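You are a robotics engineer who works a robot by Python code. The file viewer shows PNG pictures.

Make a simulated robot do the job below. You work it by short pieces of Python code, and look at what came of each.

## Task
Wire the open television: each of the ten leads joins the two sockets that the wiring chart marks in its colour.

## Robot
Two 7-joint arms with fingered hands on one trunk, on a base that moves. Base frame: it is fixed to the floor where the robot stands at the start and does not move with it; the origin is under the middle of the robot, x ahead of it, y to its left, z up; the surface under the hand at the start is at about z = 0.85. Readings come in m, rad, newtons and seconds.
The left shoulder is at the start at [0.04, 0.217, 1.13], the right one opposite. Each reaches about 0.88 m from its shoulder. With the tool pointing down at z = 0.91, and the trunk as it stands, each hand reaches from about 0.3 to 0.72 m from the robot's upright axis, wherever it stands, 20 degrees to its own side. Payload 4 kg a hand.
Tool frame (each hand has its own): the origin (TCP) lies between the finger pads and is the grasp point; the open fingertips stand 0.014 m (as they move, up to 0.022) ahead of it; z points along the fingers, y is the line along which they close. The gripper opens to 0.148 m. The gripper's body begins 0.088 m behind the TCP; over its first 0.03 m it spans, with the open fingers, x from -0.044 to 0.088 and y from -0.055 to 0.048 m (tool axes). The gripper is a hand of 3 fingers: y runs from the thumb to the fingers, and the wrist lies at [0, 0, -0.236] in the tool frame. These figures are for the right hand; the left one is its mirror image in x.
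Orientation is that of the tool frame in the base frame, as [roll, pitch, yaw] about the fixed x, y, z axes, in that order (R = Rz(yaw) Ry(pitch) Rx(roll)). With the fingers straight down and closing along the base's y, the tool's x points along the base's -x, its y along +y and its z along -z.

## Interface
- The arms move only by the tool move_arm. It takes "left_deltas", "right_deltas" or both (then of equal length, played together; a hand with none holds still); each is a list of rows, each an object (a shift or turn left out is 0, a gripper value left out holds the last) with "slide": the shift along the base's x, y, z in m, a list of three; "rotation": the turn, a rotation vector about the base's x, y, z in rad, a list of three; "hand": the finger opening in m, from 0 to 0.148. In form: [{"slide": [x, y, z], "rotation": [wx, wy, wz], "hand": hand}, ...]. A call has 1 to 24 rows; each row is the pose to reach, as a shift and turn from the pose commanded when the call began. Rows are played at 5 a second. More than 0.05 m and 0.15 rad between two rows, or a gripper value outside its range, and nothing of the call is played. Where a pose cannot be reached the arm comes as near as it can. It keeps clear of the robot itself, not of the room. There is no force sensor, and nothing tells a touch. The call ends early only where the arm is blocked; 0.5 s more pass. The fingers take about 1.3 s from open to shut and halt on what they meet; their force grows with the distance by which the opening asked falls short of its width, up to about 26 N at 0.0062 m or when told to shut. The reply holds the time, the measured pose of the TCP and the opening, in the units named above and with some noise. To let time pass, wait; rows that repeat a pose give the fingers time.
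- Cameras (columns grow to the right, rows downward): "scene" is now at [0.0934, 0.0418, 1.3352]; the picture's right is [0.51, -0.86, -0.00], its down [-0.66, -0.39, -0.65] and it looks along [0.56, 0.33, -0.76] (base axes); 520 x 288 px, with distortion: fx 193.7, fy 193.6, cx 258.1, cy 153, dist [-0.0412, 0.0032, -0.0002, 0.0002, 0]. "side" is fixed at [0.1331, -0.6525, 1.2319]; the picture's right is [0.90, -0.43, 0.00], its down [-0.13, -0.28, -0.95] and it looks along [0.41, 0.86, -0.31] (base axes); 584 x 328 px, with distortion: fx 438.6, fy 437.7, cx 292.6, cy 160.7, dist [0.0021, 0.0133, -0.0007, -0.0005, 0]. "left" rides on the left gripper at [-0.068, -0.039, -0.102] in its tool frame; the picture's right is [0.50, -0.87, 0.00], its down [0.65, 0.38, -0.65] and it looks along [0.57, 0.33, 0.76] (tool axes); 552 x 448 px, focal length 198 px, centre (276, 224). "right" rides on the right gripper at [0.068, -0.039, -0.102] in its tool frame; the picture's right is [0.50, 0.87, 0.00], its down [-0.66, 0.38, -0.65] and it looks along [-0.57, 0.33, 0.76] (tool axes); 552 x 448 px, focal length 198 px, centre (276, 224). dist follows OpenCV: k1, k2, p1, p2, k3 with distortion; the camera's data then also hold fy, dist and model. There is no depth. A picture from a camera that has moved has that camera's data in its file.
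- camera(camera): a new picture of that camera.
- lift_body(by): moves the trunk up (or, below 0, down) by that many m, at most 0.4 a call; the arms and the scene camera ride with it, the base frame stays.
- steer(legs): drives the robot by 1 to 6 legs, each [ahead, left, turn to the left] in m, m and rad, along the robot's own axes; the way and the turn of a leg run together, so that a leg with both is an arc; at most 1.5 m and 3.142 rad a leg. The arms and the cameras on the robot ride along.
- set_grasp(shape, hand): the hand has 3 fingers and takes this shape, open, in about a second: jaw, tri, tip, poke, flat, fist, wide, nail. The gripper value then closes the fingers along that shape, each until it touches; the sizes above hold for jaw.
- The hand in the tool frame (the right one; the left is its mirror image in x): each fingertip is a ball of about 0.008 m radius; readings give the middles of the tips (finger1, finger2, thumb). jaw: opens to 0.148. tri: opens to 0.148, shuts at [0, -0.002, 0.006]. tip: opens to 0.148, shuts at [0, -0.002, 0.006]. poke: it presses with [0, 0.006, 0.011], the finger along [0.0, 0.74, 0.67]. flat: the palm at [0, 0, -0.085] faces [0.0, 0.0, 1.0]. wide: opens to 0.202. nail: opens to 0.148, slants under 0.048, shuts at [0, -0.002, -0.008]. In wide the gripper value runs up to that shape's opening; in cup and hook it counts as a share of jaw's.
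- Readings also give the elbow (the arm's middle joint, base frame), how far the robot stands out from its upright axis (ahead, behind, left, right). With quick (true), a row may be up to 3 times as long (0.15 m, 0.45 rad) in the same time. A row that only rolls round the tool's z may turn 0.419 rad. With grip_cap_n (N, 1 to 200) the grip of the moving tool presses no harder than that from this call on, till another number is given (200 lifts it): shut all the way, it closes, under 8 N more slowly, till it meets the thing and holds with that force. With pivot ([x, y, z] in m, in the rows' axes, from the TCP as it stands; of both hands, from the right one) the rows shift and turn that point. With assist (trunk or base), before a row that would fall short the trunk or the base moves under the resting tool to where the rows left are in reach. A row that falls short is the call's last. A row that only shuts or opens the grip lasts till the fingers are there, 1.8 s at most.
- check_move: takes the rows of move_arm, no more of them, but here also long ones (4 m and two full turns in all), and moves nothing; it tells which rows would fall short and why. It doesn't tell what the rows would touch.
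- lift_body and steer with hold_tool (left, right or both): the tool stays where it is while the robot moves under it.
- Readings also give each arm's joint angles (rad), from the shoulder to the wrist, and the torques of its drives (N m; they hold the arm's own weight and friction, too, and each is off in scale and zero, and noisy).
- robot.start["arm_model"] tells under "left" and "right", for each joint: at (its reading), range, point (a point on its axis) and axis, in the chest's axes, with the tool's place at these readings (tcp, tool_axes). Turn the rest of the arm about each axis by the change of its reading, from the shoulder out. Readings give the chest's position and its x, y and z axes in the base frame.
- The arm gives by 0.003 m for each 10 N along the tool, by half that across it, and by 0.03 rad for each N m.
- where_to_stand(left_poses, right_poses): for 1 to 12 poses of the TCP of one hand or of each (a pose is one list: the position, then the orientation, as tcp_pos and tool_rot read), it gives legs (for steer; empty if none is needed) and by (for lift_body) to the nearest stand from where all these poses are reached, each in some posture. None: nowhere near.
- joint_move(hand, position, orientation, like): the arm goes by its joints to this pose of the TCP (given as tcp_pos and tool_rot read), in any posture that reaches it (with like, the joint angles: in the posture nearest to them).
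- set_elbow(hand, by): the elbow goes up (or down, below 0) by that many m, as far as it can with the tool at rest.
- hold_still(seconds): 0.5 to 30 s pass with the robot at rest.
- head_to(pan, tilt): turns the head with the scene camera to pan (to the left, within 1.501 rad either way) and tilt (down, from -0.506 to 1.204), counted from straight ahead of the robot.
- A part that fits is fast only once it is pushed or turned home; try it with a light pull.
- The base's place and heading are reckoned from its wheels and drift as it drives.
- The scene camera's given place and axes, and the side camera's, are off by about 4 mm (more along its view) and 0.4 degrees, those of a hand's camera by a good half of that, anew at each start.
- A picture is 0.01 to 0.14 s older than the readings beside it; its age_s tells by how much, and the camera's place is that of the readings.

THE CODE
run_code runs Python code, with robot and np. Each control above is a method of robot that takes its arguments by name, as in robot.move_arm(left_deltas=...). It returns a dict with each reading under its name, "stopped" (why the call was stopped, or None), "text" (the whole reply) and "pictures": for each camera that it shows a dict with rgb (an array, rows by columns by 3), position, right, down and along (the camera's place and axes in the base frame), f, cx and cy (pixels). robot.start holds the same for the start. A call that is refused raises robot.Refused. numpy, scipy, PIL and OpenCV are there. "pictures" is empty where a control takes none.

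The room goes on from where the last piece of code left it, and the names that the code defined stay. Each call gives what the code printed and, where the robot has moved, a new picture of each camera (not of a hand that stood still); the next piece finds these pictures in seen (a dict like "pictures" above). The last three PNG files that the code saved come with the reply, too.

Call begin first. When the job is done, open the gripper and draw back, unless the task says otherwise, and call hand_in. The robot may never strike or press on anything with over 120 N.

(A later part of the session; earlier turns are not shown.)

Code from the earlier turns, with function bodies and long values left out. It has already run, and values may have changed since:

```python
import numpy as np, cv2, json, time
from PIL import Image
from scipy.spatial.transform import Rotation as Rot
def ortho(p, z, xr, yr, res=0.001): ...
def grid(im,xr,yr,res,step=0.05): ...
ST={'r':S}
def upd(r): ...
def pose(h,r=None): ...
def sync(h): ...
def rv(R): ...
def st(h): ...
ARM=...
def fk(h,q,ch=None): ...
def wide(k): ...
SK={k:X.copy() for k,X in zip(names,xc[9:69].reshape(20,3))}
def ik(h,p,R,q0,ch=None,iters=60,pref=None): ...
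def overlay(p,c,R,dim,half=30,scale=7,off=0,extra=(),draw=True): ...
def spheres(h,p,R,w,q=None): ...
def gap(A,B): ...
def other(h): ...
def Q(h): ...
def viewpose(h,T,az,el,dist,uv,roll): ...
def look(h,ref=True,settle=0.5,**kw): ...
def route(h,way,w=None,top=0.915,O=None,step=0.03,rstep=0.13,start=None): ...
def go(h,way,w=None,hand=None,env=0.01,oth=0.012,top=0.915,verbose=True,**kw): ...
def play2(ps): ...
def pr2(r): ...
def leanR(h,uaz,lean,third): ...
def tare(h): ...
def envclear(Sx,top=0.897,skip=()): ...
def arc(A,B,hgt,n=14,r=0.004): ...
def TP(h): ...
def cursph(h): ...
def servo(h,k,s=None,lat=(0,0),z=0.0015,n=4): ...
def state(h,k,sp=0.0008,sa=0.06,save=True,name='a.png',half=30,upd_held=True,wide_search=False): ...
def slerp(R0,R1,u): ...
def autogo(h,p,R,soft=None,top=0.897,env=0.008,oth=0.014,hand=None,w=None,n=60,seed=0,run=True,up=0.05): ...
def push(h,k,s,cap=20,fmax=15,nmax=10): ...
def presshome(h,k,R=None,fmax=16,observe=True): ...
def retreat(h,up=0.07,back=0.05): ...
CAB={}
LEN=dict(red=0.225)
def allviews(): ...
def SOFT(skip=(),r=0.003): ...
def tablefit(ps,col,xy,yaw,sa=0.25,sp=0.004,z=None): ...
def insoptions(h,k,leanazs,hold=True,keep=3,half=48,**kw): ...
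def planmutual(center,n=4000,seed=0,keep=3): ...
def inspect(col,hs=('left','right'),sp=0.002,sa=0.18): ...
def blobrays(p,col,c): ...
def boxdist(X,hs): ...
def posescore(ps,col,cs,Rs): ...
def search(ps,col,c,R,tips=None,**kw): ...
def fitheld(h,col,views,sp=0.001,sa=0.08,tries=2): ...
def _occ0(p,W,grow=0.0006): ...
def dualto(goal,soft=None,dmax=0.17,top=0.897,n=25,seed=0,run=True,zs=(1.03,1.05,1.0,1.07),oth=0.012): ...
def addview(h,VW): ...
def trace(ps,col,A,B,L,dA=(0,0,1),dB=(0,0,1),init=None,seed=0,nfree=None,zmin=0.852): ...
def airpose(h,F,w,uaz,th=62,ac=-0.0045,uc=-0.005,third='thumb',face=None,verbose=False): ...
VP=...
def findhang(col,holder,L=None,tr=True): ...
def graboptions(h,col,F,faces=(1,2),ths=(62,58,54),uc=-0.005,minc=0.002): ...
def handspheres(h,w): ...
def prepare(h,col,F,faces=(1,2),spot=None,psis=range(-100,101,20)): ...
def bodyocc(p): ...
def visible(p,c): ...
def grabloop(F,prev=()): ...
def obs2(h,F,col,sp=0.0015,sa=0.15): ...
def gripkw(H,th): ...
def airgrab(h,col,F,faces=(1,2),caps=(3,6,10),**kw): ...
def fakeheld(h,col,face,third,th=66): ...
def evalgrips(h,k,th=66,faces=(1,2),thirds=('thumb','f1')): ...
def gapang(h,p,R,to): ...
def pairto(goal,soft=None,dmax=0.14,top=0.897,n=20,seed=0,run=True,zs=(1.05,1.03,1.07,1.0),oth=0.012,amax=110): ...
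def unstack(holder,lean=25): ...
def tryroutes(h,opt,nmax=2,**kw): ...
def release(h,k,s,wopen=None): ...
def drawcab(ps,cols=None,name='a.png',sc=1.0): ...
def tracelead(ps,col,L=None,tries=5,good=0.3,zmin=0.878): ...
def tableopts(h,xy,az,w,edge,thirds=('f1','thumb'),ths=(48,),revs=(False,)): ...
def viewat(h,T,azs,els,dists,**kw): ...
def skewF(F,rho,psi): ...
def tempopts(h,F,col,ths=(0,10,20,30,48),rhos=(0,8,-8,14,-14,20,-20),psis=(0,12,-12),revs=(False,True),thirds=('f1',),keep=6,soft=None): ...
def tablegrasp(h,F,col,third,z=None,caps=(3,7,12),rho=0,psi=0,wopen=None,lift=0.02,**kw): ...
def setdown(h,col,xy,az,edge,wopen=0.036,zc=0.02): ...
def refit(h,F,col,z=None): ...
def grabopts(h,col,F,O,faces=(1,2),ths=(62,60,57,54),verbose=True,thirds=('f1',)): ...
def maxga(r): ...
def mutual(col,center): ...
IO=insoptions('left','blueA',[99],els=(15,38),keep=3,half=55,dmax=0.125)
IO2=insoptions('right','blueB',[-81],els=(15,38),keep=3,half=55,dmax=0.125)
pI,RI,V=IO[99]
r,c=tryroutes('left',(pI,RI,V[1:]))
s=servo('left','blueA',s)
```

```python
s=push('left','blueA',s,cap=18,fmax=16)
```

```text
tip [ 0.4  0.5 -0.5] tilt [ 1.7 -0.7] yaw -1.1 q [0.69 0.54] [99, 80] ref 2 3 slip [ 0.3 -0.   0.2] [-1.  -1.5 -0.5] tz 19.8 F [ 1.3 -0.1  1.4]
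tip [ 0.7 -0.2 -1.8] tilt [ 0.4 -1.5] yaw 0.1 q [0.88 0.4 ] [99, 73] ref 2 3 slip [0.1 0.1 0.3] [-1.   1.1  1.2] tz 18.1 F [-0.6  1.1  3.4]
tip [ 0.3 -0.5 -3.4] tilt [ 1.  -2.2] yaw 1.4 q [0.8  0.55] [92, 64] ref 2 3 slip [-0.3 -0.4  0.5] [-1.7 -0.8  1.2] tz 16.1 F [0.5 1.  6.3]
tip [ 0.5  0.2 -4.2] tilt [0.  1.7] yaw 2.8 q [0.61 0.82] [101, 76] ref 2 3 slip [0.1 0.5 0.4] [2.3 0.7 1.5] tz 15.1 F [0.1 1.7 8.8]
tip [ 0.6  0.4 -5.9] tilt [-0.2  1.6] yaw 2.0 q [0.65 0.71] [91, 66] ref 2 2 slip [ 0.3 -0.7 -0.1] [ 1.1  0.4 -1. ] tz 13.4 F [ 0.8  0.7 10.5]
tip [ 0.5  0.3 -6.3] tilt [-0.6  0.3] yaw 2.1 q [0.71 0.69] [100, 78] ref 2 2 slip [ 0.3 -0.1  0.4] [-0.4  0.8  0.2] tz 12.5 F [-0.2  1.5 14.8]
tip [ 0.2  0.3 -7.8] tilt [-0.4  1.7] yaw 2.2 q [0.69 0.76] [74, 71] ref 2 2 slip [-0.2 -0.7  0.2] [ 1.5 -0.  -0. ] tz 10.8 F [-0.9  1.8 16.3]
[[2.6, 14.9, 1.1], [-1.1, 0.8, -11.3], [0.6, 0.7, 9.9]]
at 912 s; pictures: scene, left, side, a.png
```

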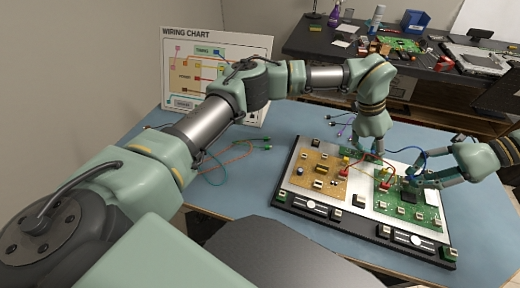

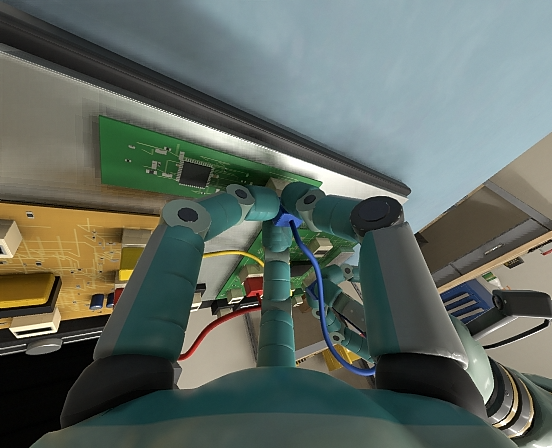

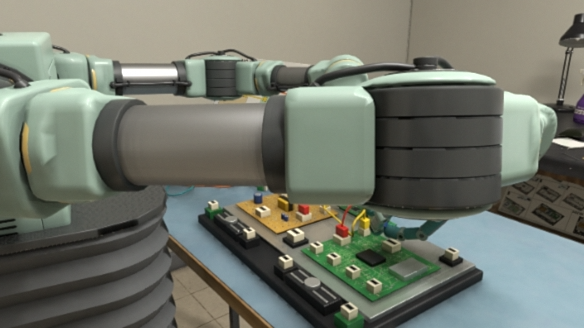

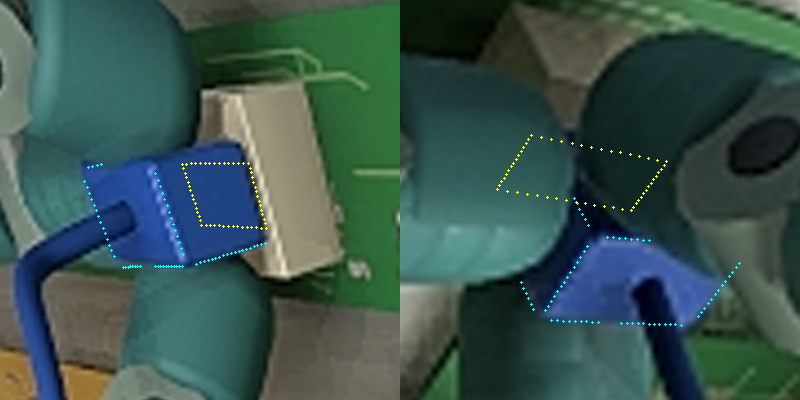

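```python
F=release('left','blueA',s)
if F['tip'][2]>-8.1: F=presshome('left','blueA')
```

```text
unload F [ 9.6  7.8  4.3  3.1 -0. ]
blueA tip [ 0.45  1.16 -7.62] tilt [-0.3  4.4] q [0.85 0.64] ref [2, 2]
  fine [[0.2, 0.6, -0.6]] [0.1 0.  0.1]
press (F,tz) [(5.2, 30.6), (8.1, 30.0), (13.6, 29.5), (17.9, 29.0)] [ 9.5 11.1 11.1]
blueA tip [ 0.79  0.26 -8.25] tilt [1.2 0.9] q [0.84 0.67] ref [2, 5]
at 931 s; pictures: scene, left, side, a.png
```

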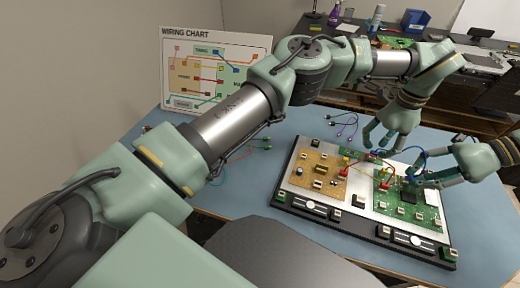

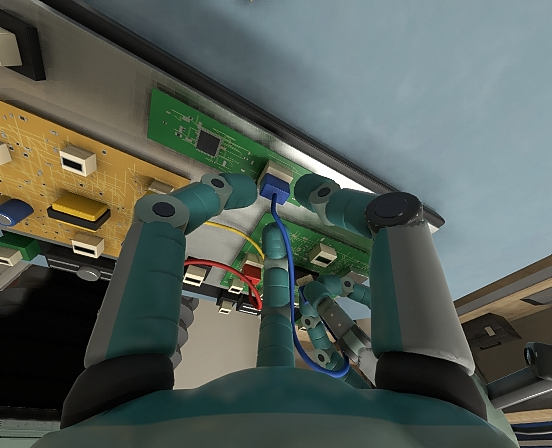

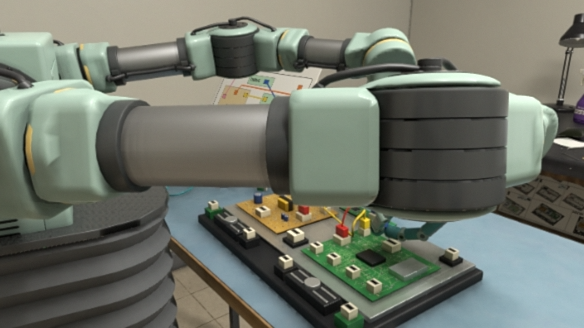

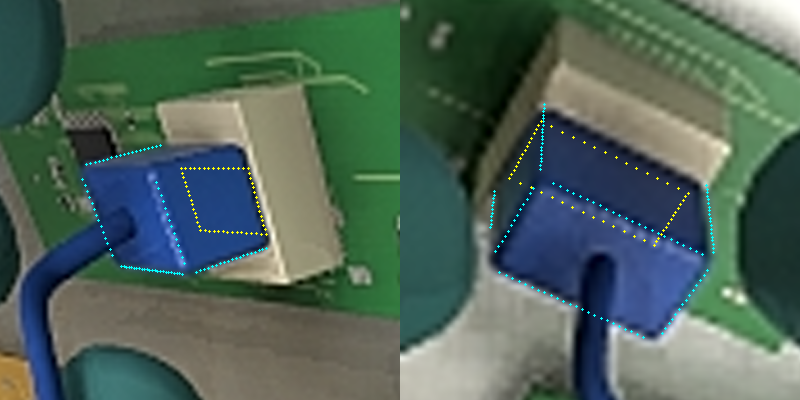

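```python
retreat('left',up=0.08,back=0.06)
ST['own']=arc(SK['blueA']+[0,0,0.016],SK['blueB']+[0,0.01,0.04],0.08)
IO=insoptions('right','blueB',[-81],hold=False,keep=4,half=55); pI,RI,V=IO[-81]
```

```text
lean -81 env 0.0077 lim 0.52 soft 0.031 [ 1.85  0.6  -2.05  1.45 -1.38  1.38 -0.35]
     0.13 [ 0.4237 -0.1792  0.9446] [ 1.56 -0.01 -1.44  1.66 -2.14  1.63  1.44] (array([139.52,  40.23,   0.18]), array([450.,  87.]), -145, 0.0)
     0.133 [ 0.4745 -0.102   0.9847] [ 1.62  0.04 -1.49  1.05 -1.6   1.96 -0.07] (array([76.45, 43.17,  0.18]), array([412.,  64.]), -166, 0.002)
     0.135 [ 0.476  -0.1145  1.003 ] [ 1.3   0.2  -1.15  1.17 -1.35  1.67  0.55] (array([95.37, 24.24,  0.18]), array([459.,  61.]), 158, 0.013)
     0.139 [ 0.4666 -0.1167  0.9829] [ 1.2   0.26 -1.09  1.36 -1.4   1.5   0.53] (array([98.14, 17.34,  0.17]), array([446.,  59.]), 167, 0.02)
at 934 s; pictures: scene, left, side
```

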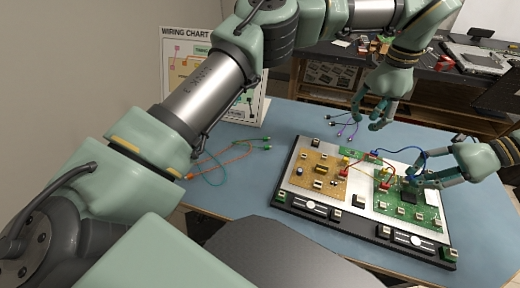

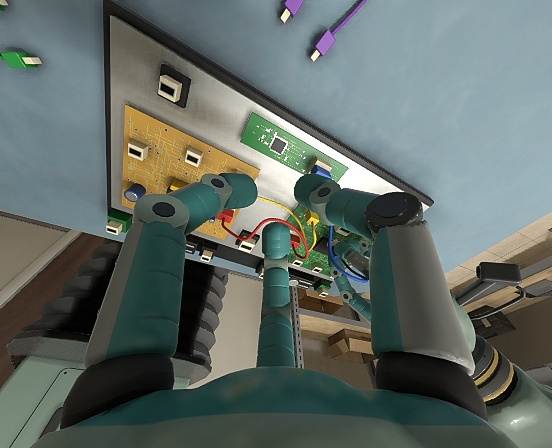

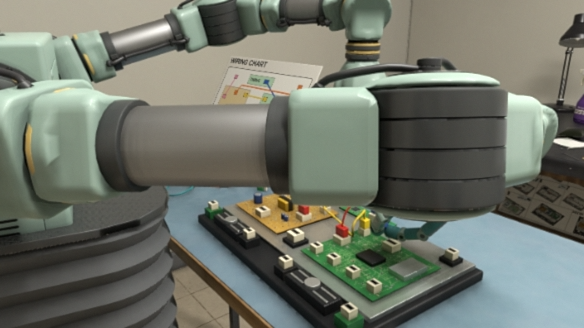

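```python
def second(h,k,opt,i=0,own=None,approach=(0,0,0)):
    pI,RI,V=opt; p,R=pose(h); e=np.array(approach,float)
    autogo(h,pI+e+[0,0,0.028],RI,soft=SOFT(),env=0.004,up=0.03); go(h,[(pI+e+[0,0,0.02],RI),(pI+[0,0,0.014],RI)],top=0.896,env=0.003,step=0.008,verbose=False)
    autogo(other(h),V[i][1],V[i][2],soft=np.vstack([SOFT(),ST['own']])); tare(h); print('w',ST['r'][h+'_width'])
    s=state(h,k,sp=0.0012,sa=0.08,wide_search=True,save=False); return servo(h,k,s)
s=second('right','blueB',IO[-81],0)
```

```text
autogo right try 0 env 0.019 oth 0.046 [ 1.9   0.6  -2.05  1.45 -1.36  1.43 -0.37] 6
autogo left try 1 env 0.029 oth 0.019 [ 1.55 -0.02 -1.44  1.66 -2.15  1.63  1.45] 13
w 0.0078
tip [0.7 0.9 5.8] tilt [-0.4  0.7] yaw 2.2 q [0.63 0.61] [135, 64] ref 2 3 slip [-0.   0.4  0.1] [0.5 0.6 1.9] tz 29.2 F [ 0.  -0.5  1.2]
tip [ 0.4 -0.2  1.8] tilt [0.4 0.6] yaw -0.7 q [0.59 0.7 ] [133, 61] ref 2 3 slip [-0.3  0.  -0.1] [ 0.6 -0.4 -0.9] tz 25.4 F [-0.9 -0.8  1. ]
tip [-0.1  0.2  1.2] tilt [-0.4  0.5] yaw -1.0 q [0.58 0.69] [134, 62] ref 2 3 slip [ 0.2  0.1 -0.1] [-0.2  0.7 -0.3] tz 24.9 F [-0.1 -0.1  1.5]
[[-1.7, 14.6, -1.3], [-3.1, -0.0, 11.9], [-3.0, 1.2, -11.2]]
at 943 s; pictures: scene, right, left, side, b.png
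```

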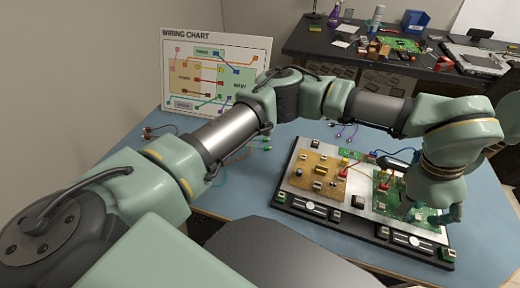

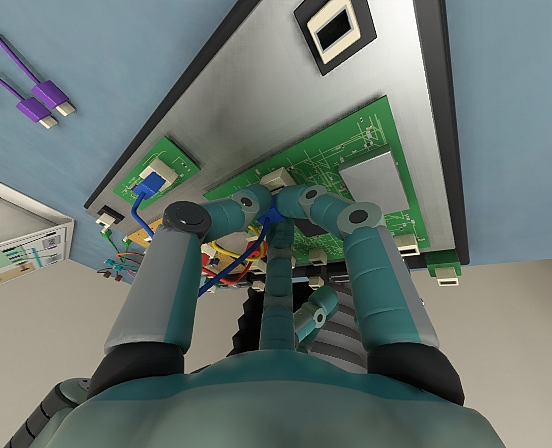

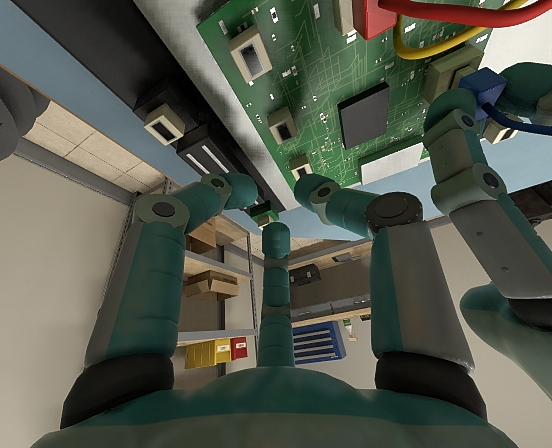

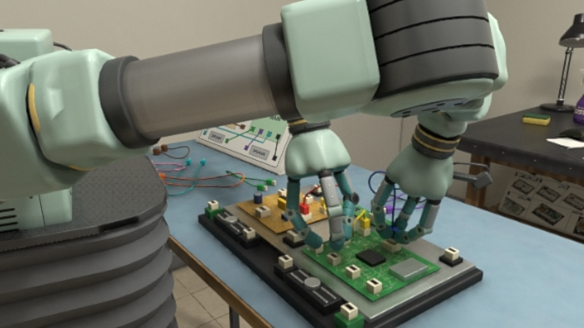

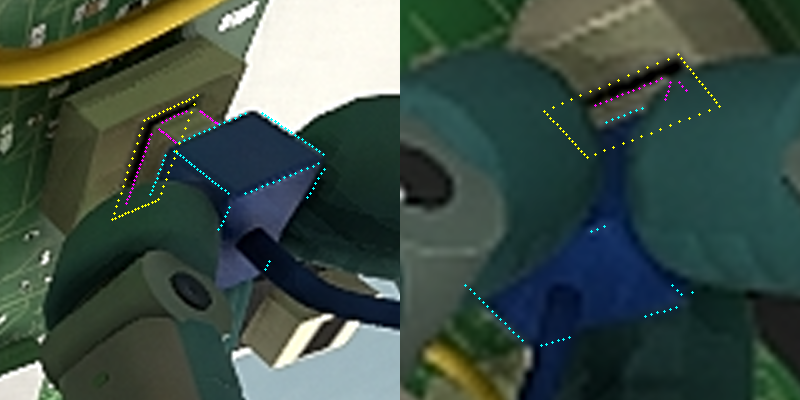

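```python
def finish(h,k,s,cap=None,fmax=None):
    w=wide(k); s=push(h,k,s,cap=(18 if w else 0) if cap is None else cap,fmax=fmax or (16 if w else 13)); ST['s']=s
    if s['tip'][2]>-5.5: print('NOT IN'); return s
    F=release(h,k,s)
    if F['tip'][2]>-8.1 or s['tip'][2]>-7.9: F=presshome(h,k)
    return F
F=finish('right','blueB',s)
```

```text
tip [ 0.4  0.1 -0.9] tilt [0.6 1.8] yaw -0.9 q [0.51 0.57] [106, 40] ref 2 3 slip [ 0.5 -0.1  0.3] [ 1.3 -0.8  0. ] tz 22.5 F [0.6 0.4 1.5]
tip [ 0.5  0.1 -1.9] tilt [0.5 2. ] yaw -1.0 q [0.52 0.72] [107, 40] ref 2 3 slip [0.2 0.4 0.4] [ 1.2  0.3 -0. ] tz 21.3 F [ 0.7 -0.3  3.3]
tip [ 0.5 -0.2 -2.3] tilt [0.7 2.1] yaw -1.0 q [0.56 0.61] [101, 38] ref 1 3 slip [-0.3 -0.4  0.6] [1.5 0.1 0.2] tz 20.4 F [-0.6 -3.9 10.3]
tip [ 0.   0.1 -4. ] tilt [-0.8  0.8] yaw 2.0 q [0.57 0.5 ] [96, 40] ref 2 4 slip [-0.   0.3  0.1] [-0.   1.7  2.9] tz 18.8 F [ 0.7 -4.3 13.2]
tip [-1.1  1.4 -8.6] tilt [-3.   3.2] yaw 2.4 q [0.58 0.71] [65, 24] ref 3 3 slip [-0.7  0.3 -0.3] [2.1 2.3 0.3] tz 14.4 F [ 0.7 -3.2 10.1]
[[-2.8, 15.0, -0.4], [-1.8, 1.7, 10.4], [-3.6, 2.4, -10.1]]
unload F [ 4.9 -0.7]
blueB tip [-0.35  0.73 -8.49] tilt [-0.2  1. ] q [0.59 0.65] ref [3, 2]
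at 955 s; pictures: scene, right, side, a.png
```

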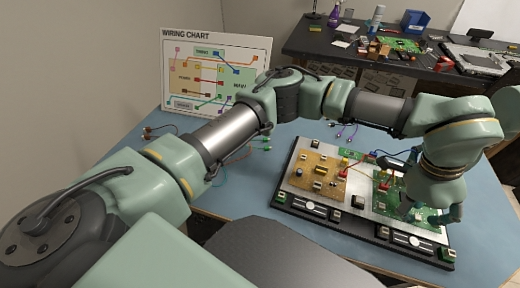

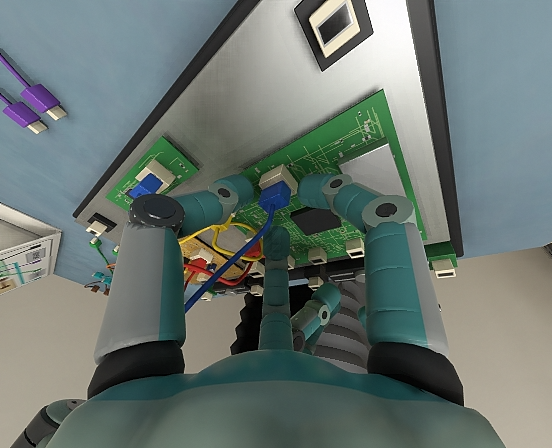

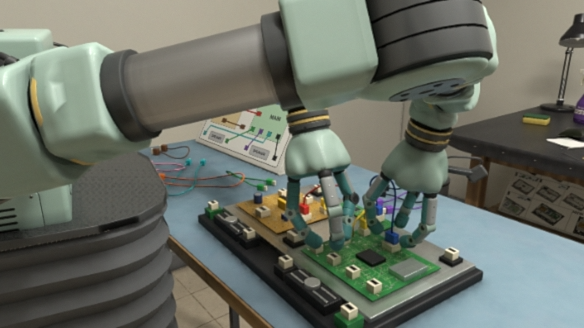

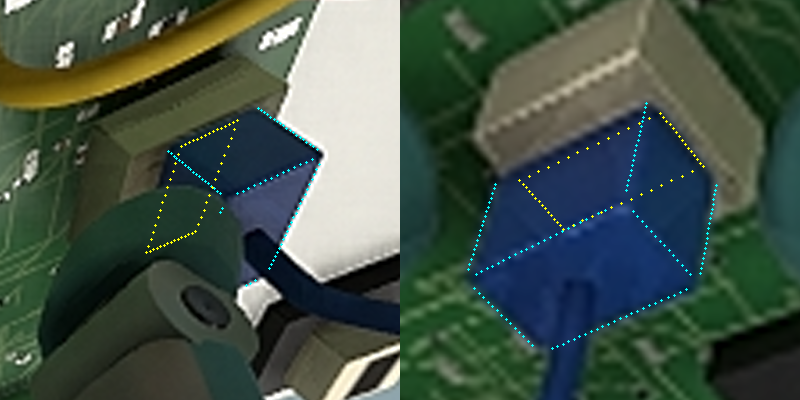

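```python
F=presshome('right','blueB',fmax=14)
retreat('right'); p,R=pose('left'); go('left',[(p+[-0.02,0,0.04],R),(p+[-0.03,0.03,0.11],R)],top=0.897,step=0.02,verbose=False)
def survey(cols,L=(0.48,0.06,1.07),Rr=(0.52,-0.17,1.07),show_=True):
    autogo('left',np.array(L),VP['left'][1],soft=SOFT(),hand=0.05); autogo('right',np.array(Rr),VP['right'][1],soft=SOFT(),hand=0.05)
    ps=allviews()
    for c in cols: tracelead(ps,c)
    if show_: drawcab(ps[:2])
    return ps
CAB['blue']=arc(SK['blueA']+[0,0,0.016],SK['blueB']+[0,0,0.016],0.08,n=48)[:,:3]
ps=survey(['blue'])
```

```text
fine [[-1.2, 0.2, -0.5], [0.1, -0.8, -0.5]] [ 0.4  0.1 -0. ]
press (F,tz) [(6.4, 30.7), (12.3, 29.5), (15.0, 28.1)] [7.4 7.9 8.1]
blueB tip [ 0.6  -0.25 -8.43] tilt [ 2.1 -1.3] q [0.48 0.61] ref [3, 3]
autogo left try 0 env 0.128 oth 0.076 [ 1.65  0.64 -1.22  1.82 -1.8   1.72  0.27] 8
autogo right try 0 env 0.095 oth 0.058 [ 2.08  0.75 -1.95  1.53 -1.21  1.51 -0.41] 5
blue cost 0.43 len 0.219 [[0.581, -0.071, 0.922], [0.554, -0.096, 0.957], [0.544, -0.106, 0.98], [0.554, -0.122, 0.994], [0.56, -0.147, 0.978], [0.548, -0.162, 0.922]]
at 979 s; pictures: scene, right, left, side, a.png
```

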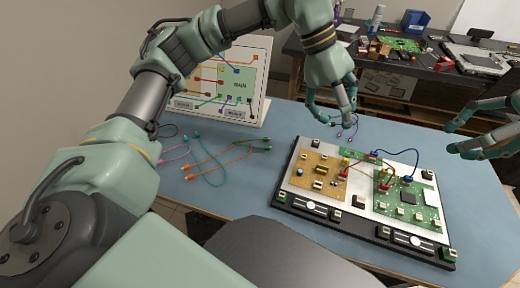

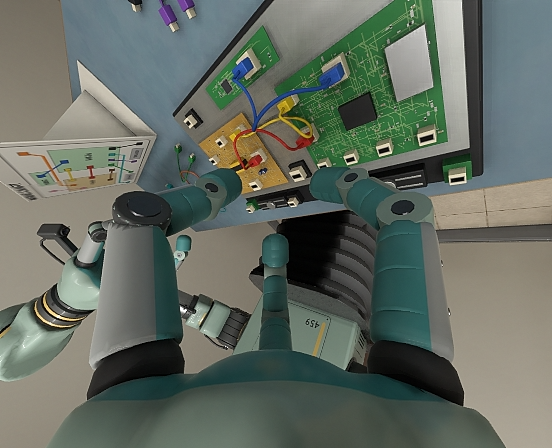

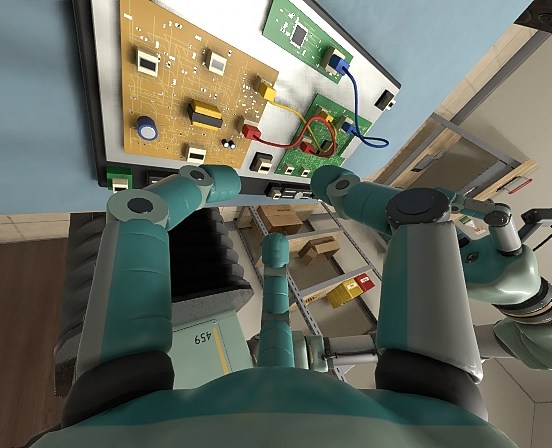

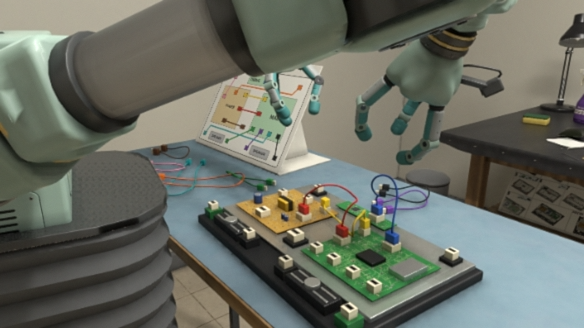

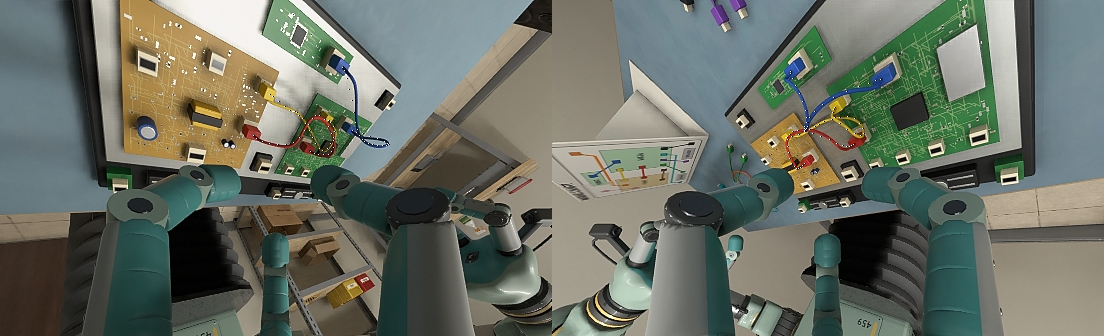

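```python
for h,k in (('left','brownA'),('right','brownB'),('left','orangeA'),('right','orangeB'),('left','pinkB'),('right','pinkA'),('left','pinkA'),('right','pinkB')): evalgrips(h,k,th=70,thirds=('f1',))
viewat('left',[0.38,0.42,0.856],(0,360),(75,90),(0.28,0.34))
v=look('left',ref=False); xr,yr=(0.22,0.58),(0.18,0.72)
Image.fromarray(grid(ortho(v,0.853,xr,yr,0.0006),xr,yr,0.0006)).save('a.png')
```

```text
brownA left face 1 f1 lean 99 env 0.0041 soft 0.050 lim 0.33 q7 0.8
  brownA left face 1 f1 lean -81 env 0.0041 soft 0.040 lim 0.47 q7 -2.5
  brownA left face 2 f1 lean 9 env -0.0040 soft 0.024 lim 0.76 q7 -1.2
  brownA left face 2 f1 lean 189 env 0.0019 soft 0.048 lim 0.23 q7 2.6
  brownB right face 1 f1 lean 99 env 0.0041 soft 0.030 lim 0.28 q7 -2.7
  brownB right face 1 f1 lean -81 env 0.0041 soft 0.024 lim 0.48 q7 0.2
  brownB right face 2 f1 lean 9 env 0.0019 soft 0.012 lim 0.70 q7 -1.6
  brownB right face 2 f1 lean 189 env 0.0019 soft 0.047 lim 0.19 q7 2.2
  orangeA left face 1 f1 lean 99 env 0.0041 soft 0.046 lim 0.73 q7 0.4
  orangeA left face 1 f1 lean -81 env -0.0028 soft 0.000 lim 0.11 q7 -2.9
  orangeA left face 2 f1 lean 9 env 0.0036 soft 0.022 lim 0.63 q7 -1.7
  orangeA left face 2 f1 lean 189 env -0.0028 soft 0.022 lim 0.55 q7 2.4
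  orangeB right face 1 f1 lean 99 env 0.0041 soft 0.015 lim 0.25 q7 2.8
  orangeB right face 1 f1 lean -81 env 0.0041 soft 0.063 lim 0.84 q7 -0.8
  orangeB right face 2 f1 lean 9 no ik
  orangeB right face 2 f1 lean 189 env 0.0036 soft 0.030 lim 0.67 q7 1.4
  pinkB left face 1 f1 lean 99 env 0.0041 soft 0.100 lim 0.58 q7 0.4
  pinkB left face 1 f1 lean -81 env 0.0041 soft 0.043 lim 0.23 q7 -2.8
  pinkB left face 2 f1 lean 9 env 0.0036 soft 0.075 lim 0.70 q7 -1.6
  pinkB left face 2 f1 lean 189 env 0.0036 soft 0.074 lim 0.36 q7 2.5
  pinkA right face 1 f1 lean 99 no ik
  pinkA right face 1 f1 lean -81 env 0.0041 soft 0.053 lim 0.46 q7 -0.1
  pinkA right face 2 f1 lean 9 no ik
  pinkA right face 2 f1 lean 189 env 0.0036 soft 0.041 lim 0.38 q7 1.9
  pinkA left face 1 f1 lean 99 env 0.0041 soft 0.084 lim 0.94 q7 0.1
  pinkA left face 1 f1 lean -81 env 0.0041 soft 0.034 lim 0.07 q7 2.9
  pinkA left face 2 f1 lean 9 env 0.0036 soft 0.075 lim 0.59 q7 -2.0
  pinkA left face 2 f1 lean 189 env 0.0036 soft 0.075 lim 0.62 q7 2.2
  pinkB right face 1 f1 lean 99 env 0.0041 soft 0.100 lim 0.05 q7 2.8
  pinkB right face 1 f1 lean -81 env 0.0041 soft 0.043 lim 0.55 q7 0.2
  pinkB right face 2 f1 lean 9 env 0.0036 soft 0.075 lim 0.09 q7 -2.0
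  pinkB right face 2 f1 lean 189 env 0.0036 soft 0.074 lim 0.37 q7 2.1
left [array([358.58,  85.24,   0.28]), array([40.08, 84.68,  0.28])]
autogo left try 0 env 0.142 oth 0.155 [ 1.76  1.27 -1.34  2.26 -2.31  1.91  0.85] 10
at 982 s; pictures: scene, left, side, a.png
```

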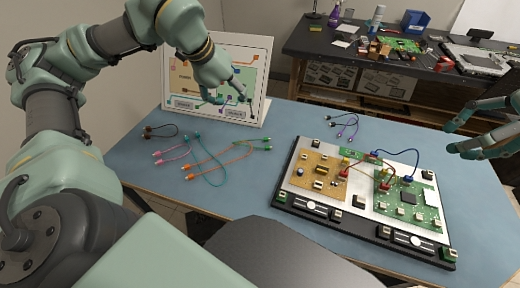

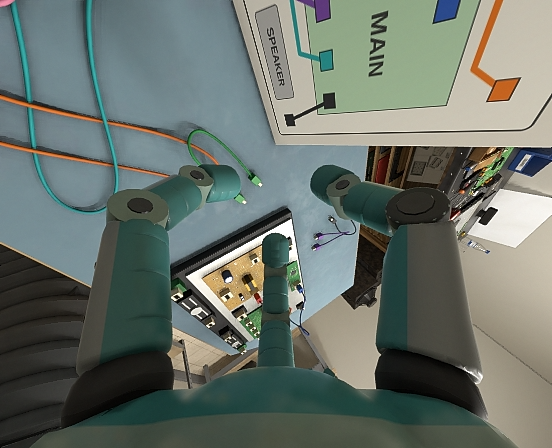

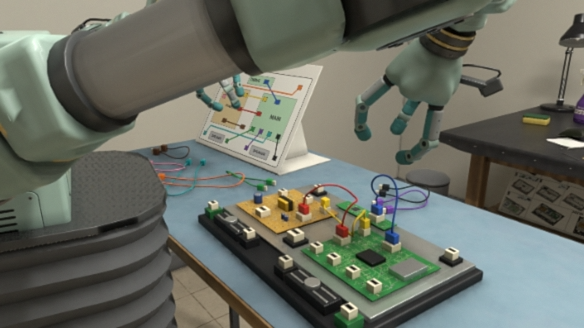

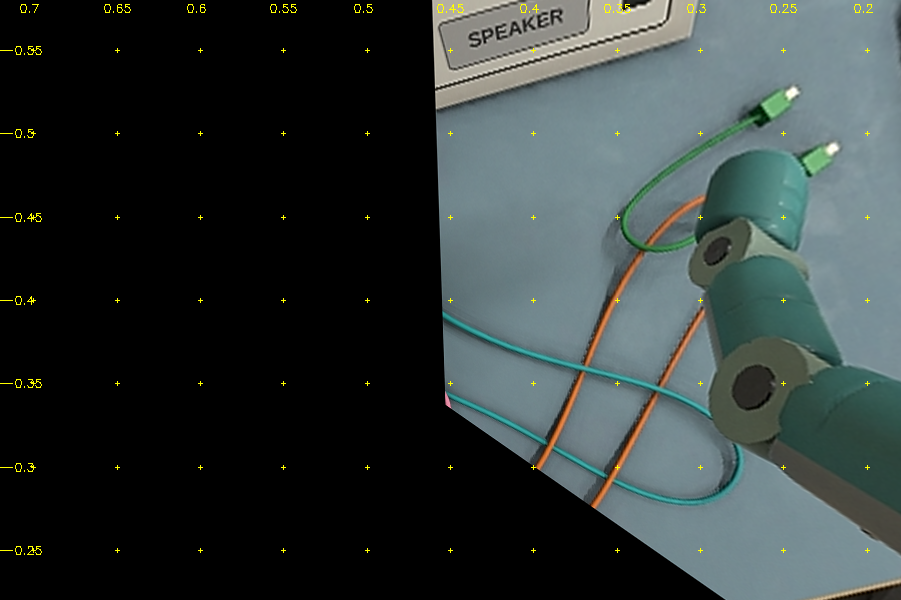

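```python
def camto(h,T,az,el,dist,uv=(276,110),rolls=range(-180,180,15),hand=0.05):
    best=None; q0=Q(h)
    for roll in rolls:
        p,R=viewpose(h,np.array(T),az,el,dist,uv,roll)
        for q7 in (q0[6],0,2,-2):
            qq=q0.copy(); qq[6]=q7; q,e=ik(h,p,R,qq,iters=30)
            if e<1e-3: break
        if e>1e-3: continue
        lim=np.minimum(q-ARM[h]['lo'],ARM[h]['hi']-q).min(); Sx=spheres(h,p,R,hand,q)
        if lim<0.15 or envclear(Sx).min()<0.02 or gap(Sx,cursph(other(h)))<0.03: continue
        sc=np.abs(q-q0).sum()-3*min(lim,0.5)
        if best is None or sc<best[0]: best=(sc,p,R)
    autogo(h,best[1],best[2],soft=SOFT(),hand=hand); return look(h,ref=False)
v=camto('left',[0.32,0.62,0.856],-90,65,0.22,uv=(276,100))
xr,yr=(0.22,0.46),(0.46,0.74)
Image.fromarray(grid(ortho(v,0.856,xr,yr,0.0005),xr,yr,0.0005)).save('a.png')
```

```text
autogo left try 0 env 0.087 oth 0.347 [ 1.62  1.89 -1.45  2.26 -2.62  2.1  -1.74] 16
at 987 s; pictures: scene, left, side, a.png
```

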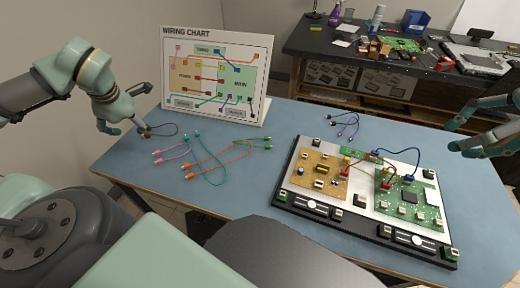

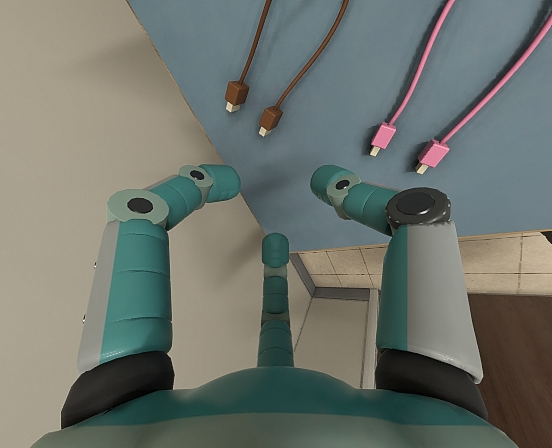

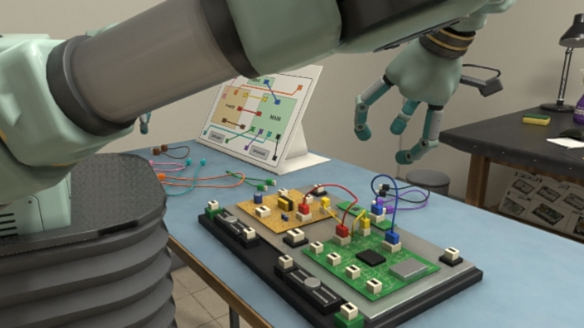

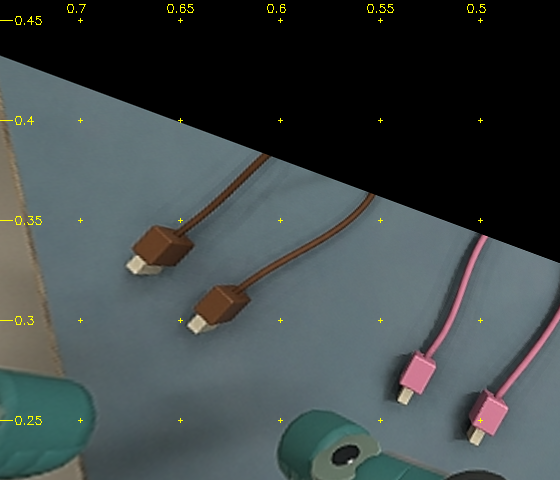

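```python
FBr=tablefit([v],'brown',(0.308,0.63),130); FBr2=tablefit([v],'brown',(0.337,0.66),127); FPk=tablefit([v],'pink',(0.275,0.532),160); FPk2=tablefit([v],'pink',(0.254,0.497),150)
Image.fromarray(np.hstack([overlay(v,F['c'],F['R'],F['dim'],22,6) for F in (FBr,FBr2,FPk,FPk2)])).save('a.png')
for F,col in ((FBr,'brown'),(FPk,'pink')): TO=tempopts('left',F,col,ths=(48,),rhos=(0,),psis=(0,),revs=(False,),thirds=('f1','thumb'))
```

```text
c [0.3084 0.6269 0.8591] a [-0.711  0.703  0.001] Y [-0.001 -0.003  1.   ] q [0.82] sd [0.5 0.6 0.6 0.5 0.4 0.6] s [86. 87.]
   on edge az 135
c [0.3366 0.6558 0.859 ] a [-0.714  0.7    0.001] Y [-0.004 -0.005  1.   ] q [0.82] sd [0.5 0.7 0.6 0.5 0.4 0.6] s [118. 118.]
   on edge az 136
c [0.2743 0.531  0.856 ] a [-0.874  0.486  0.001] Y [0.008 0.013 1.   ] q [0.72] sd [0.5 0.5 0.6 0.5 0.5 0.6] s [133. 133.]
   on edge az 151
c [0.2546 0.4962 0.8562] a [-0.867  0.498  0.001] Y [-0.002 -0.004  1.   ] q [0.84] sd [0.5 0.5 0.6 0.4 0.5 0.4] s [147. 147.]
   on edge az 150
(np.float64(-5.058919578282908), 'f1', 0, 0, {'th': 48, 'uc': 0.002, 'ac': -0.004, 'rev': False}, np.float64(0.026), array([ 1.68,  1.22, -2.06,  1.75, -2.74,  2.72, -0.1 ]))
at 987 s; pictures: a.png
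```

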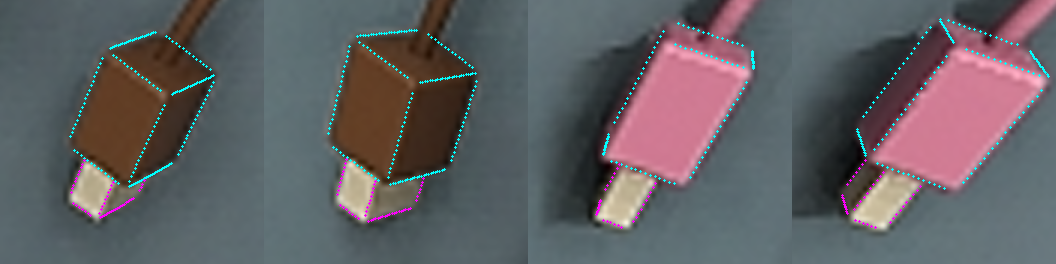

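```python
F=tablegrasp('left',FBr,'brown','f1',th=48,uc=0.002,ac=-0.004)
```

```text
autogo left try 0 env 0.040 oth 0.480 [-1.02  1.96  0.58  1.64 -2.63  2.37 -0.28] 13
   refit [-0.6 -1.2  0. ] [0.77] [201]
  fine [[-1.4, -0.7, -5.8], [-0.4, -0.1, -0.8]] [-0.1  0.1 -0.3]
   refit [-0.9  0.7 -0.1] [0.75] [205]
   err [-0.6 -0.4 -1.4] [ 0.1  0.3 -0. ]
   cap 3 w 0.0126 r [13.1 13.6 14.1] z [6.2 6.2 5.5]
   cap 7 w 0.0125 r [11.9 14.1 14.1] z [5.6 6.  5.5]
   cap 12 w 0.0126 r [ 9.4 12.7 13.5] z [4.  5.2 5.1]
   lifted w 0.0119
at 1002 s; pictures: scene, left, side, a.png
```

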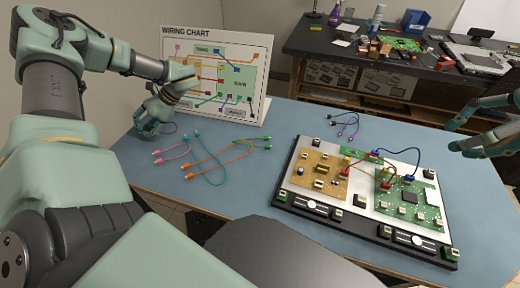

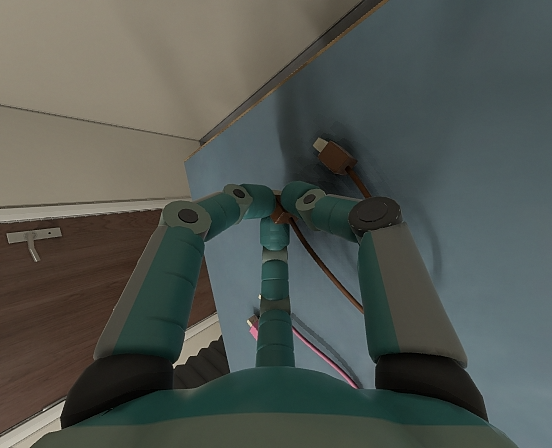

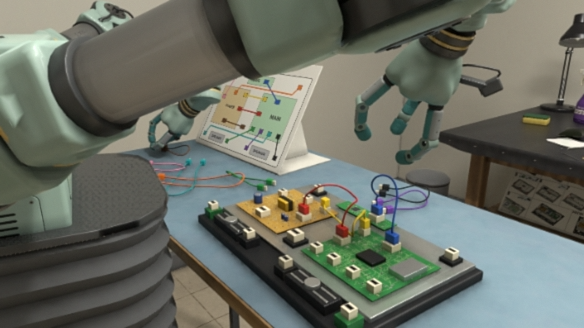

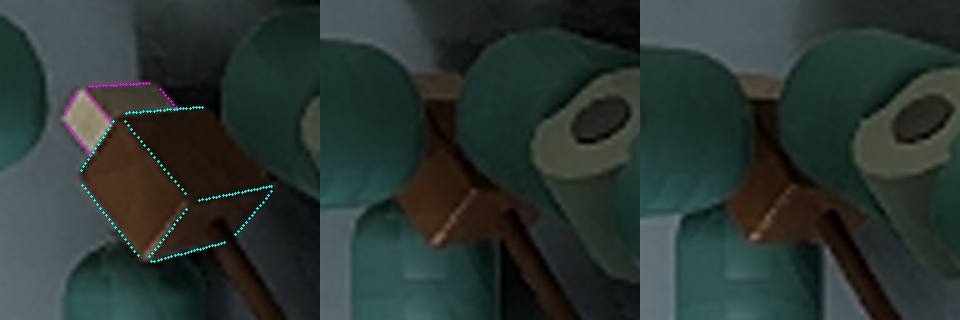

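```python
st('left'); LEN['brown']=0.22; p,R=pose('left')
HOLD=(np.array([0.45,0.185,1.159]),leanR('left',90,0,'f1'))
go('left',[(np.array([0.32,0.625,0.96]),R),(np.array([0.33,0.61,1.06]),slerp(R,leanR('left',120,0,'f1'),0.5)),(np.array([0.33,0.57,1.12]),leanR('left',120,0,'f1'))],top=0.897,env=0.003,step=0.015,rstep=0.08); st('left')
go('left',[(np.array([0.38,0.36,1.14]),leanR('left',105,0,'f1')),HOLD],step=0.02,rstep=0.08); st('left')
autogo('right',*VP['right'],soft=SOFT(),hand=0.05)
FB,ps=findhang('brown','left')
op=grabopts('right','brown',FB,cursph('left'))
```

```text
left tcp [0.3084 0.622  0.8901] z [-0.5271  0.5202 -0.672 ] y [-0.8464 -0.3927  0.3598] w 0.0119 q [-0.937, 2.072, 0.325, 1.639, -2.314, 2.047, -0.014] err [-1.069  -0.6652 -0.1909]
route left ok True env 0.039 oth 0.576 lim 0.58 [ 0.08  1.98  0.16  1.53 -1.99  2.28 -0.8 ] 17
left tcp [0.3307 0.5711 1.1214] z [-0.0056  0.004  -1.    ] y [-1.      0.0012  0.0056] w 0.0119 q [0.07, 1.988, 0.154, 1.531, -1.976, 2.262, -0.791] err [0.7 1.1 1.4]
route left ok True env 0.233 oth 0.303 lim 0.03 [-0.81  2.54  1.29  1.64 -1.67  2.1  -0.25] 21
left tcp [0.4489 0.1846 1.16  ] z [ 0.     -0.0012 -1.    ] y [-0.8687  0.4953 -0.0006] w 0.0123 q [-0.749, 2.553, 1.197, 1.644, -1.58, 2.028, -0.239] err [-1.1 -0.4  1. ]
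autogo right try 0 env 0.098 oth 0.077 [ 2.08  0.36 -1.89  1.89 -1.23  0.96  0.45] 9
c [0.4623 0.1327 0.9694] a [ 0.283 -0.186 -0.941] Y [ 0.433  0.9   -0.047] q [0.78 0.69] sd [0.4 0.4 0.6 0.8 0.5 0.8] s [170. 170. 171.]
vox 0.86 Z az -25 rel [ 0.013 -0.053 -0.191]
cord cost 0.40 len 0.214 [[-2.0, 1.0, 8.0], [-7.0, 2.0, 28.0], [-13.0, -1.0, 56.0], [-21.0, 0.0, 93.0], [-26.0, 3.0, 131.0], [-27.0, 6.0, 163.0], [-22.0, 14.0, 184.0], [-15.0, 29.0, 192.0]]
  opt face 1 -116 f1 cord in the way -0.001
  opt face 2 -25 f1 th 54 cord 0.011 oth -0.004 env 0.059 soft 0.114 lim 0.20
  opt face 2 155 f1 no ik
at 1017 s; pictures: scene, right, left, side, a.png
```

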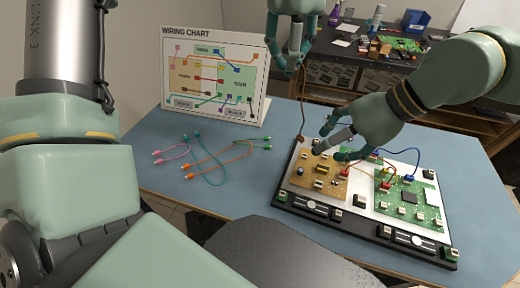

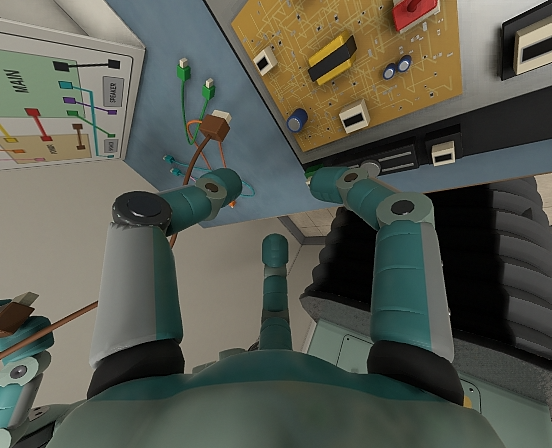

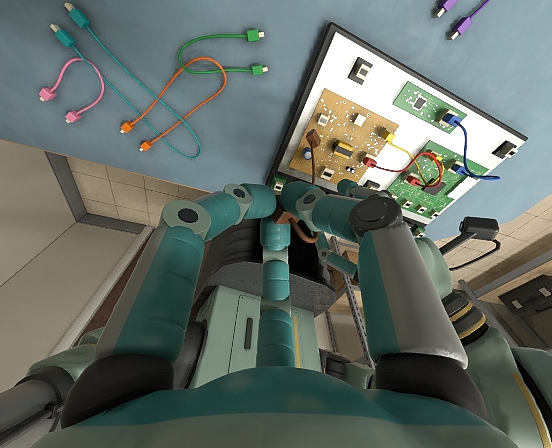

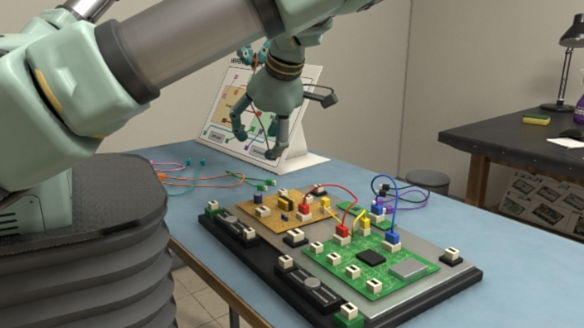

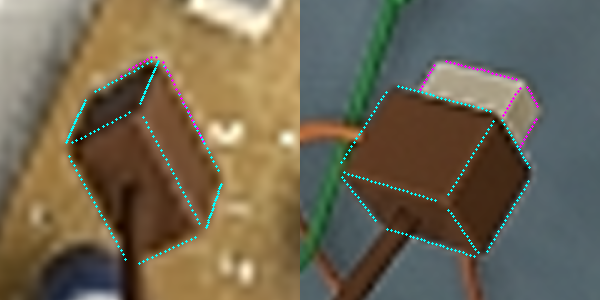

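```python
from scipy.optimize import least_squares
def polepose(h,Rw,z=1.16,q4=1.7):
    q0=Q(h)
    def mk(x): return np.array([q0[0],np.pi/2+0.01,x[0],q4,x[1],x[2],x[3]])
    def res(x): p,R=fk(h,mk(x))[:2]; return np.r_[rv(R@Rw.T),(p[2]-z)*3]
    s=least_squares(res,q0[[2,4,5,6]]); return mk(s.x),s.cost
for z in (1.12,1.15):
  for q4 in (1.7,2.0):
    qa,c=polepose('left',leanR('left',110,0,'f1'),z,q4); pa,Ra=fk('left',qa)[:2]; qb=qa.copy(); qb[0]=2.2; qb[2]=qa[2]-(qb[0]-qa[0]); qb[1]=np.pi-qa[1]
    path=[fk('left',qa+(qb-qa)*u)[0] for u in np.linspace(0,1,7)]
    print(z,q4,np.round(qa,2),round(c,6),pa,np.round(qb,2),'dev',np.round(np.linalg.norm(np.array(path)-pa,axis=1),3),'env',envclear(spheres('left',pa,Ra,0.012,qa)).min())
```

```text
1.12 1.7 [-0.75  1.58  1.38  1.7  -3.04  3.14 -1.57] 0.011663 [0.3147 0.5683 1.0808] [ 2.2   1.56 -1.57  1.7  -3.04  3.14 -1.57] dev [0.    0.002 0.004 0.004 0.003 0.002 0.001] env 0.21828512909795195
1.12 2.0 [-0.75  1.58  1.44  2.   -2.8   3.14 -1.2 ] 0.009229 [0.2869 0.4792 1.0857] [ 2.2   1.56 -1.51  2.   -2.8   3.14 -1.2 ] dev [0.    0.002 0.003 0.003 0.002 0.002 0.001] env 0.22287588115230617
1.15 1.7 [-0.75  1.58  1.42  1.7  -3.03  3.14 -1.57] 0.024613 [0.3165 0.5663 1.0933] [ 2.2   1.56 -1.53  1.7  -3.03  3.14 -1.57] dev [0.    0.002 0.004 0.004 0.003 0.002 0.001] env 0.23049537614667526
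1.15 2.0 [-0.75  1.58  1.49  2.   -2.77  3.14 -1.18] 0.020812 [0.2854 0.4732 1.0986] [ 2.2   1.56 -1.46  2.   -2.77  3.14 -1.18] dev [0.    0.002 0.003 0.003 0.002 0.002 0.001] env 0.23539176522854244
at 1017 s; pictures: none, as the robot has not moved
```

```python
def rpy(R): return Rot.from_matrix(R).as_euler('xyz').tolist()
def unflip(h='left',third='f1'):
    Rw=leanR(h,170,32,third); qa,c=polepose(h,Rw,1.10,2.0); pa,Ra=fk(h,qa)[:2]; qb=qa.copy(); qb[0]=2.2; qb[2]=qa[2]-(qb[0]-qa[0]); qb[1]=np.pi-qa[1]
    print(np.round(qa,2),c,pa,'env',envclear(spheres(h,pa,Ra,0.03,qa)).min()); return pa,Ra,qa,qb
pa,Ra,qa,qb=unflip()
r=route('left',[(np.array([0.39,0.36,1.14]),slerp(pose('left')[1],Ra,0.6)),(pa,Ra)]); print(r['ok'],r['env'],np.round(r['q'],2))
```

```text
[-0.75  1.58  1.35  2.   -2.08  1.92  0.72] 9.989758849423768e-27 [0.4076 0.4684 1.1   ] env 0.1862845266929817
True 0.1913955126446254 [-0.49  1.57  1.1   2.01 -2.09  1.94  0.71]
at 1017 s; pictures: none, as the robot has not moved
```

```python
go('left',[(np.array([0.39,0.36,1.14]),slerp(pose('left')[1],Ra,0.6)),(pa,Ra)],step=0.02,rstep=0.08); st('left')
qn=Q('left'); qb=qn.copy(); qb[0]=2.2; qb[2]=qn[2]-(qb[0]-qn[0]); qb[1]=np.pi-qn[1]
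if abs(qn[1]-np.pi/2)<0.12:
    r=upd(robot.joint_move(hand='left',position=pa.tolist(),orientation=rpy(Ra),like=qb.tolist())); sync('left'); st('left')
```

```text
route left ok True env 0.191 oth 0.116 lim 0.50 [-0.49  1.57  1.11  2.01 -2.09  1.94  0.71] 19
left tcp [0.4062 0.4684 1.0997] z [ 0.5211 -0.0917 -0.8485] y [-0.5723 -0.7751 -0.2677] w 0.0124 q [-0.419, 1.576, 1.04, 2.018, -2.089, 1.941, 0.717] err [-1.3757  0.0161 -0.3   ]
left tcp [0.4072 0.4681 1.1011] z [ 0.523  -0.0948 -0.847 ] y [-0.5655 -0.7821 -0.2616] w 0.0124 q [-0.414, 1.578, 1.037, 2.014, -2.084, 1.937, 0.728] err [0. 0. 0.]
at 1029 s; pictures: scene, left, side
```

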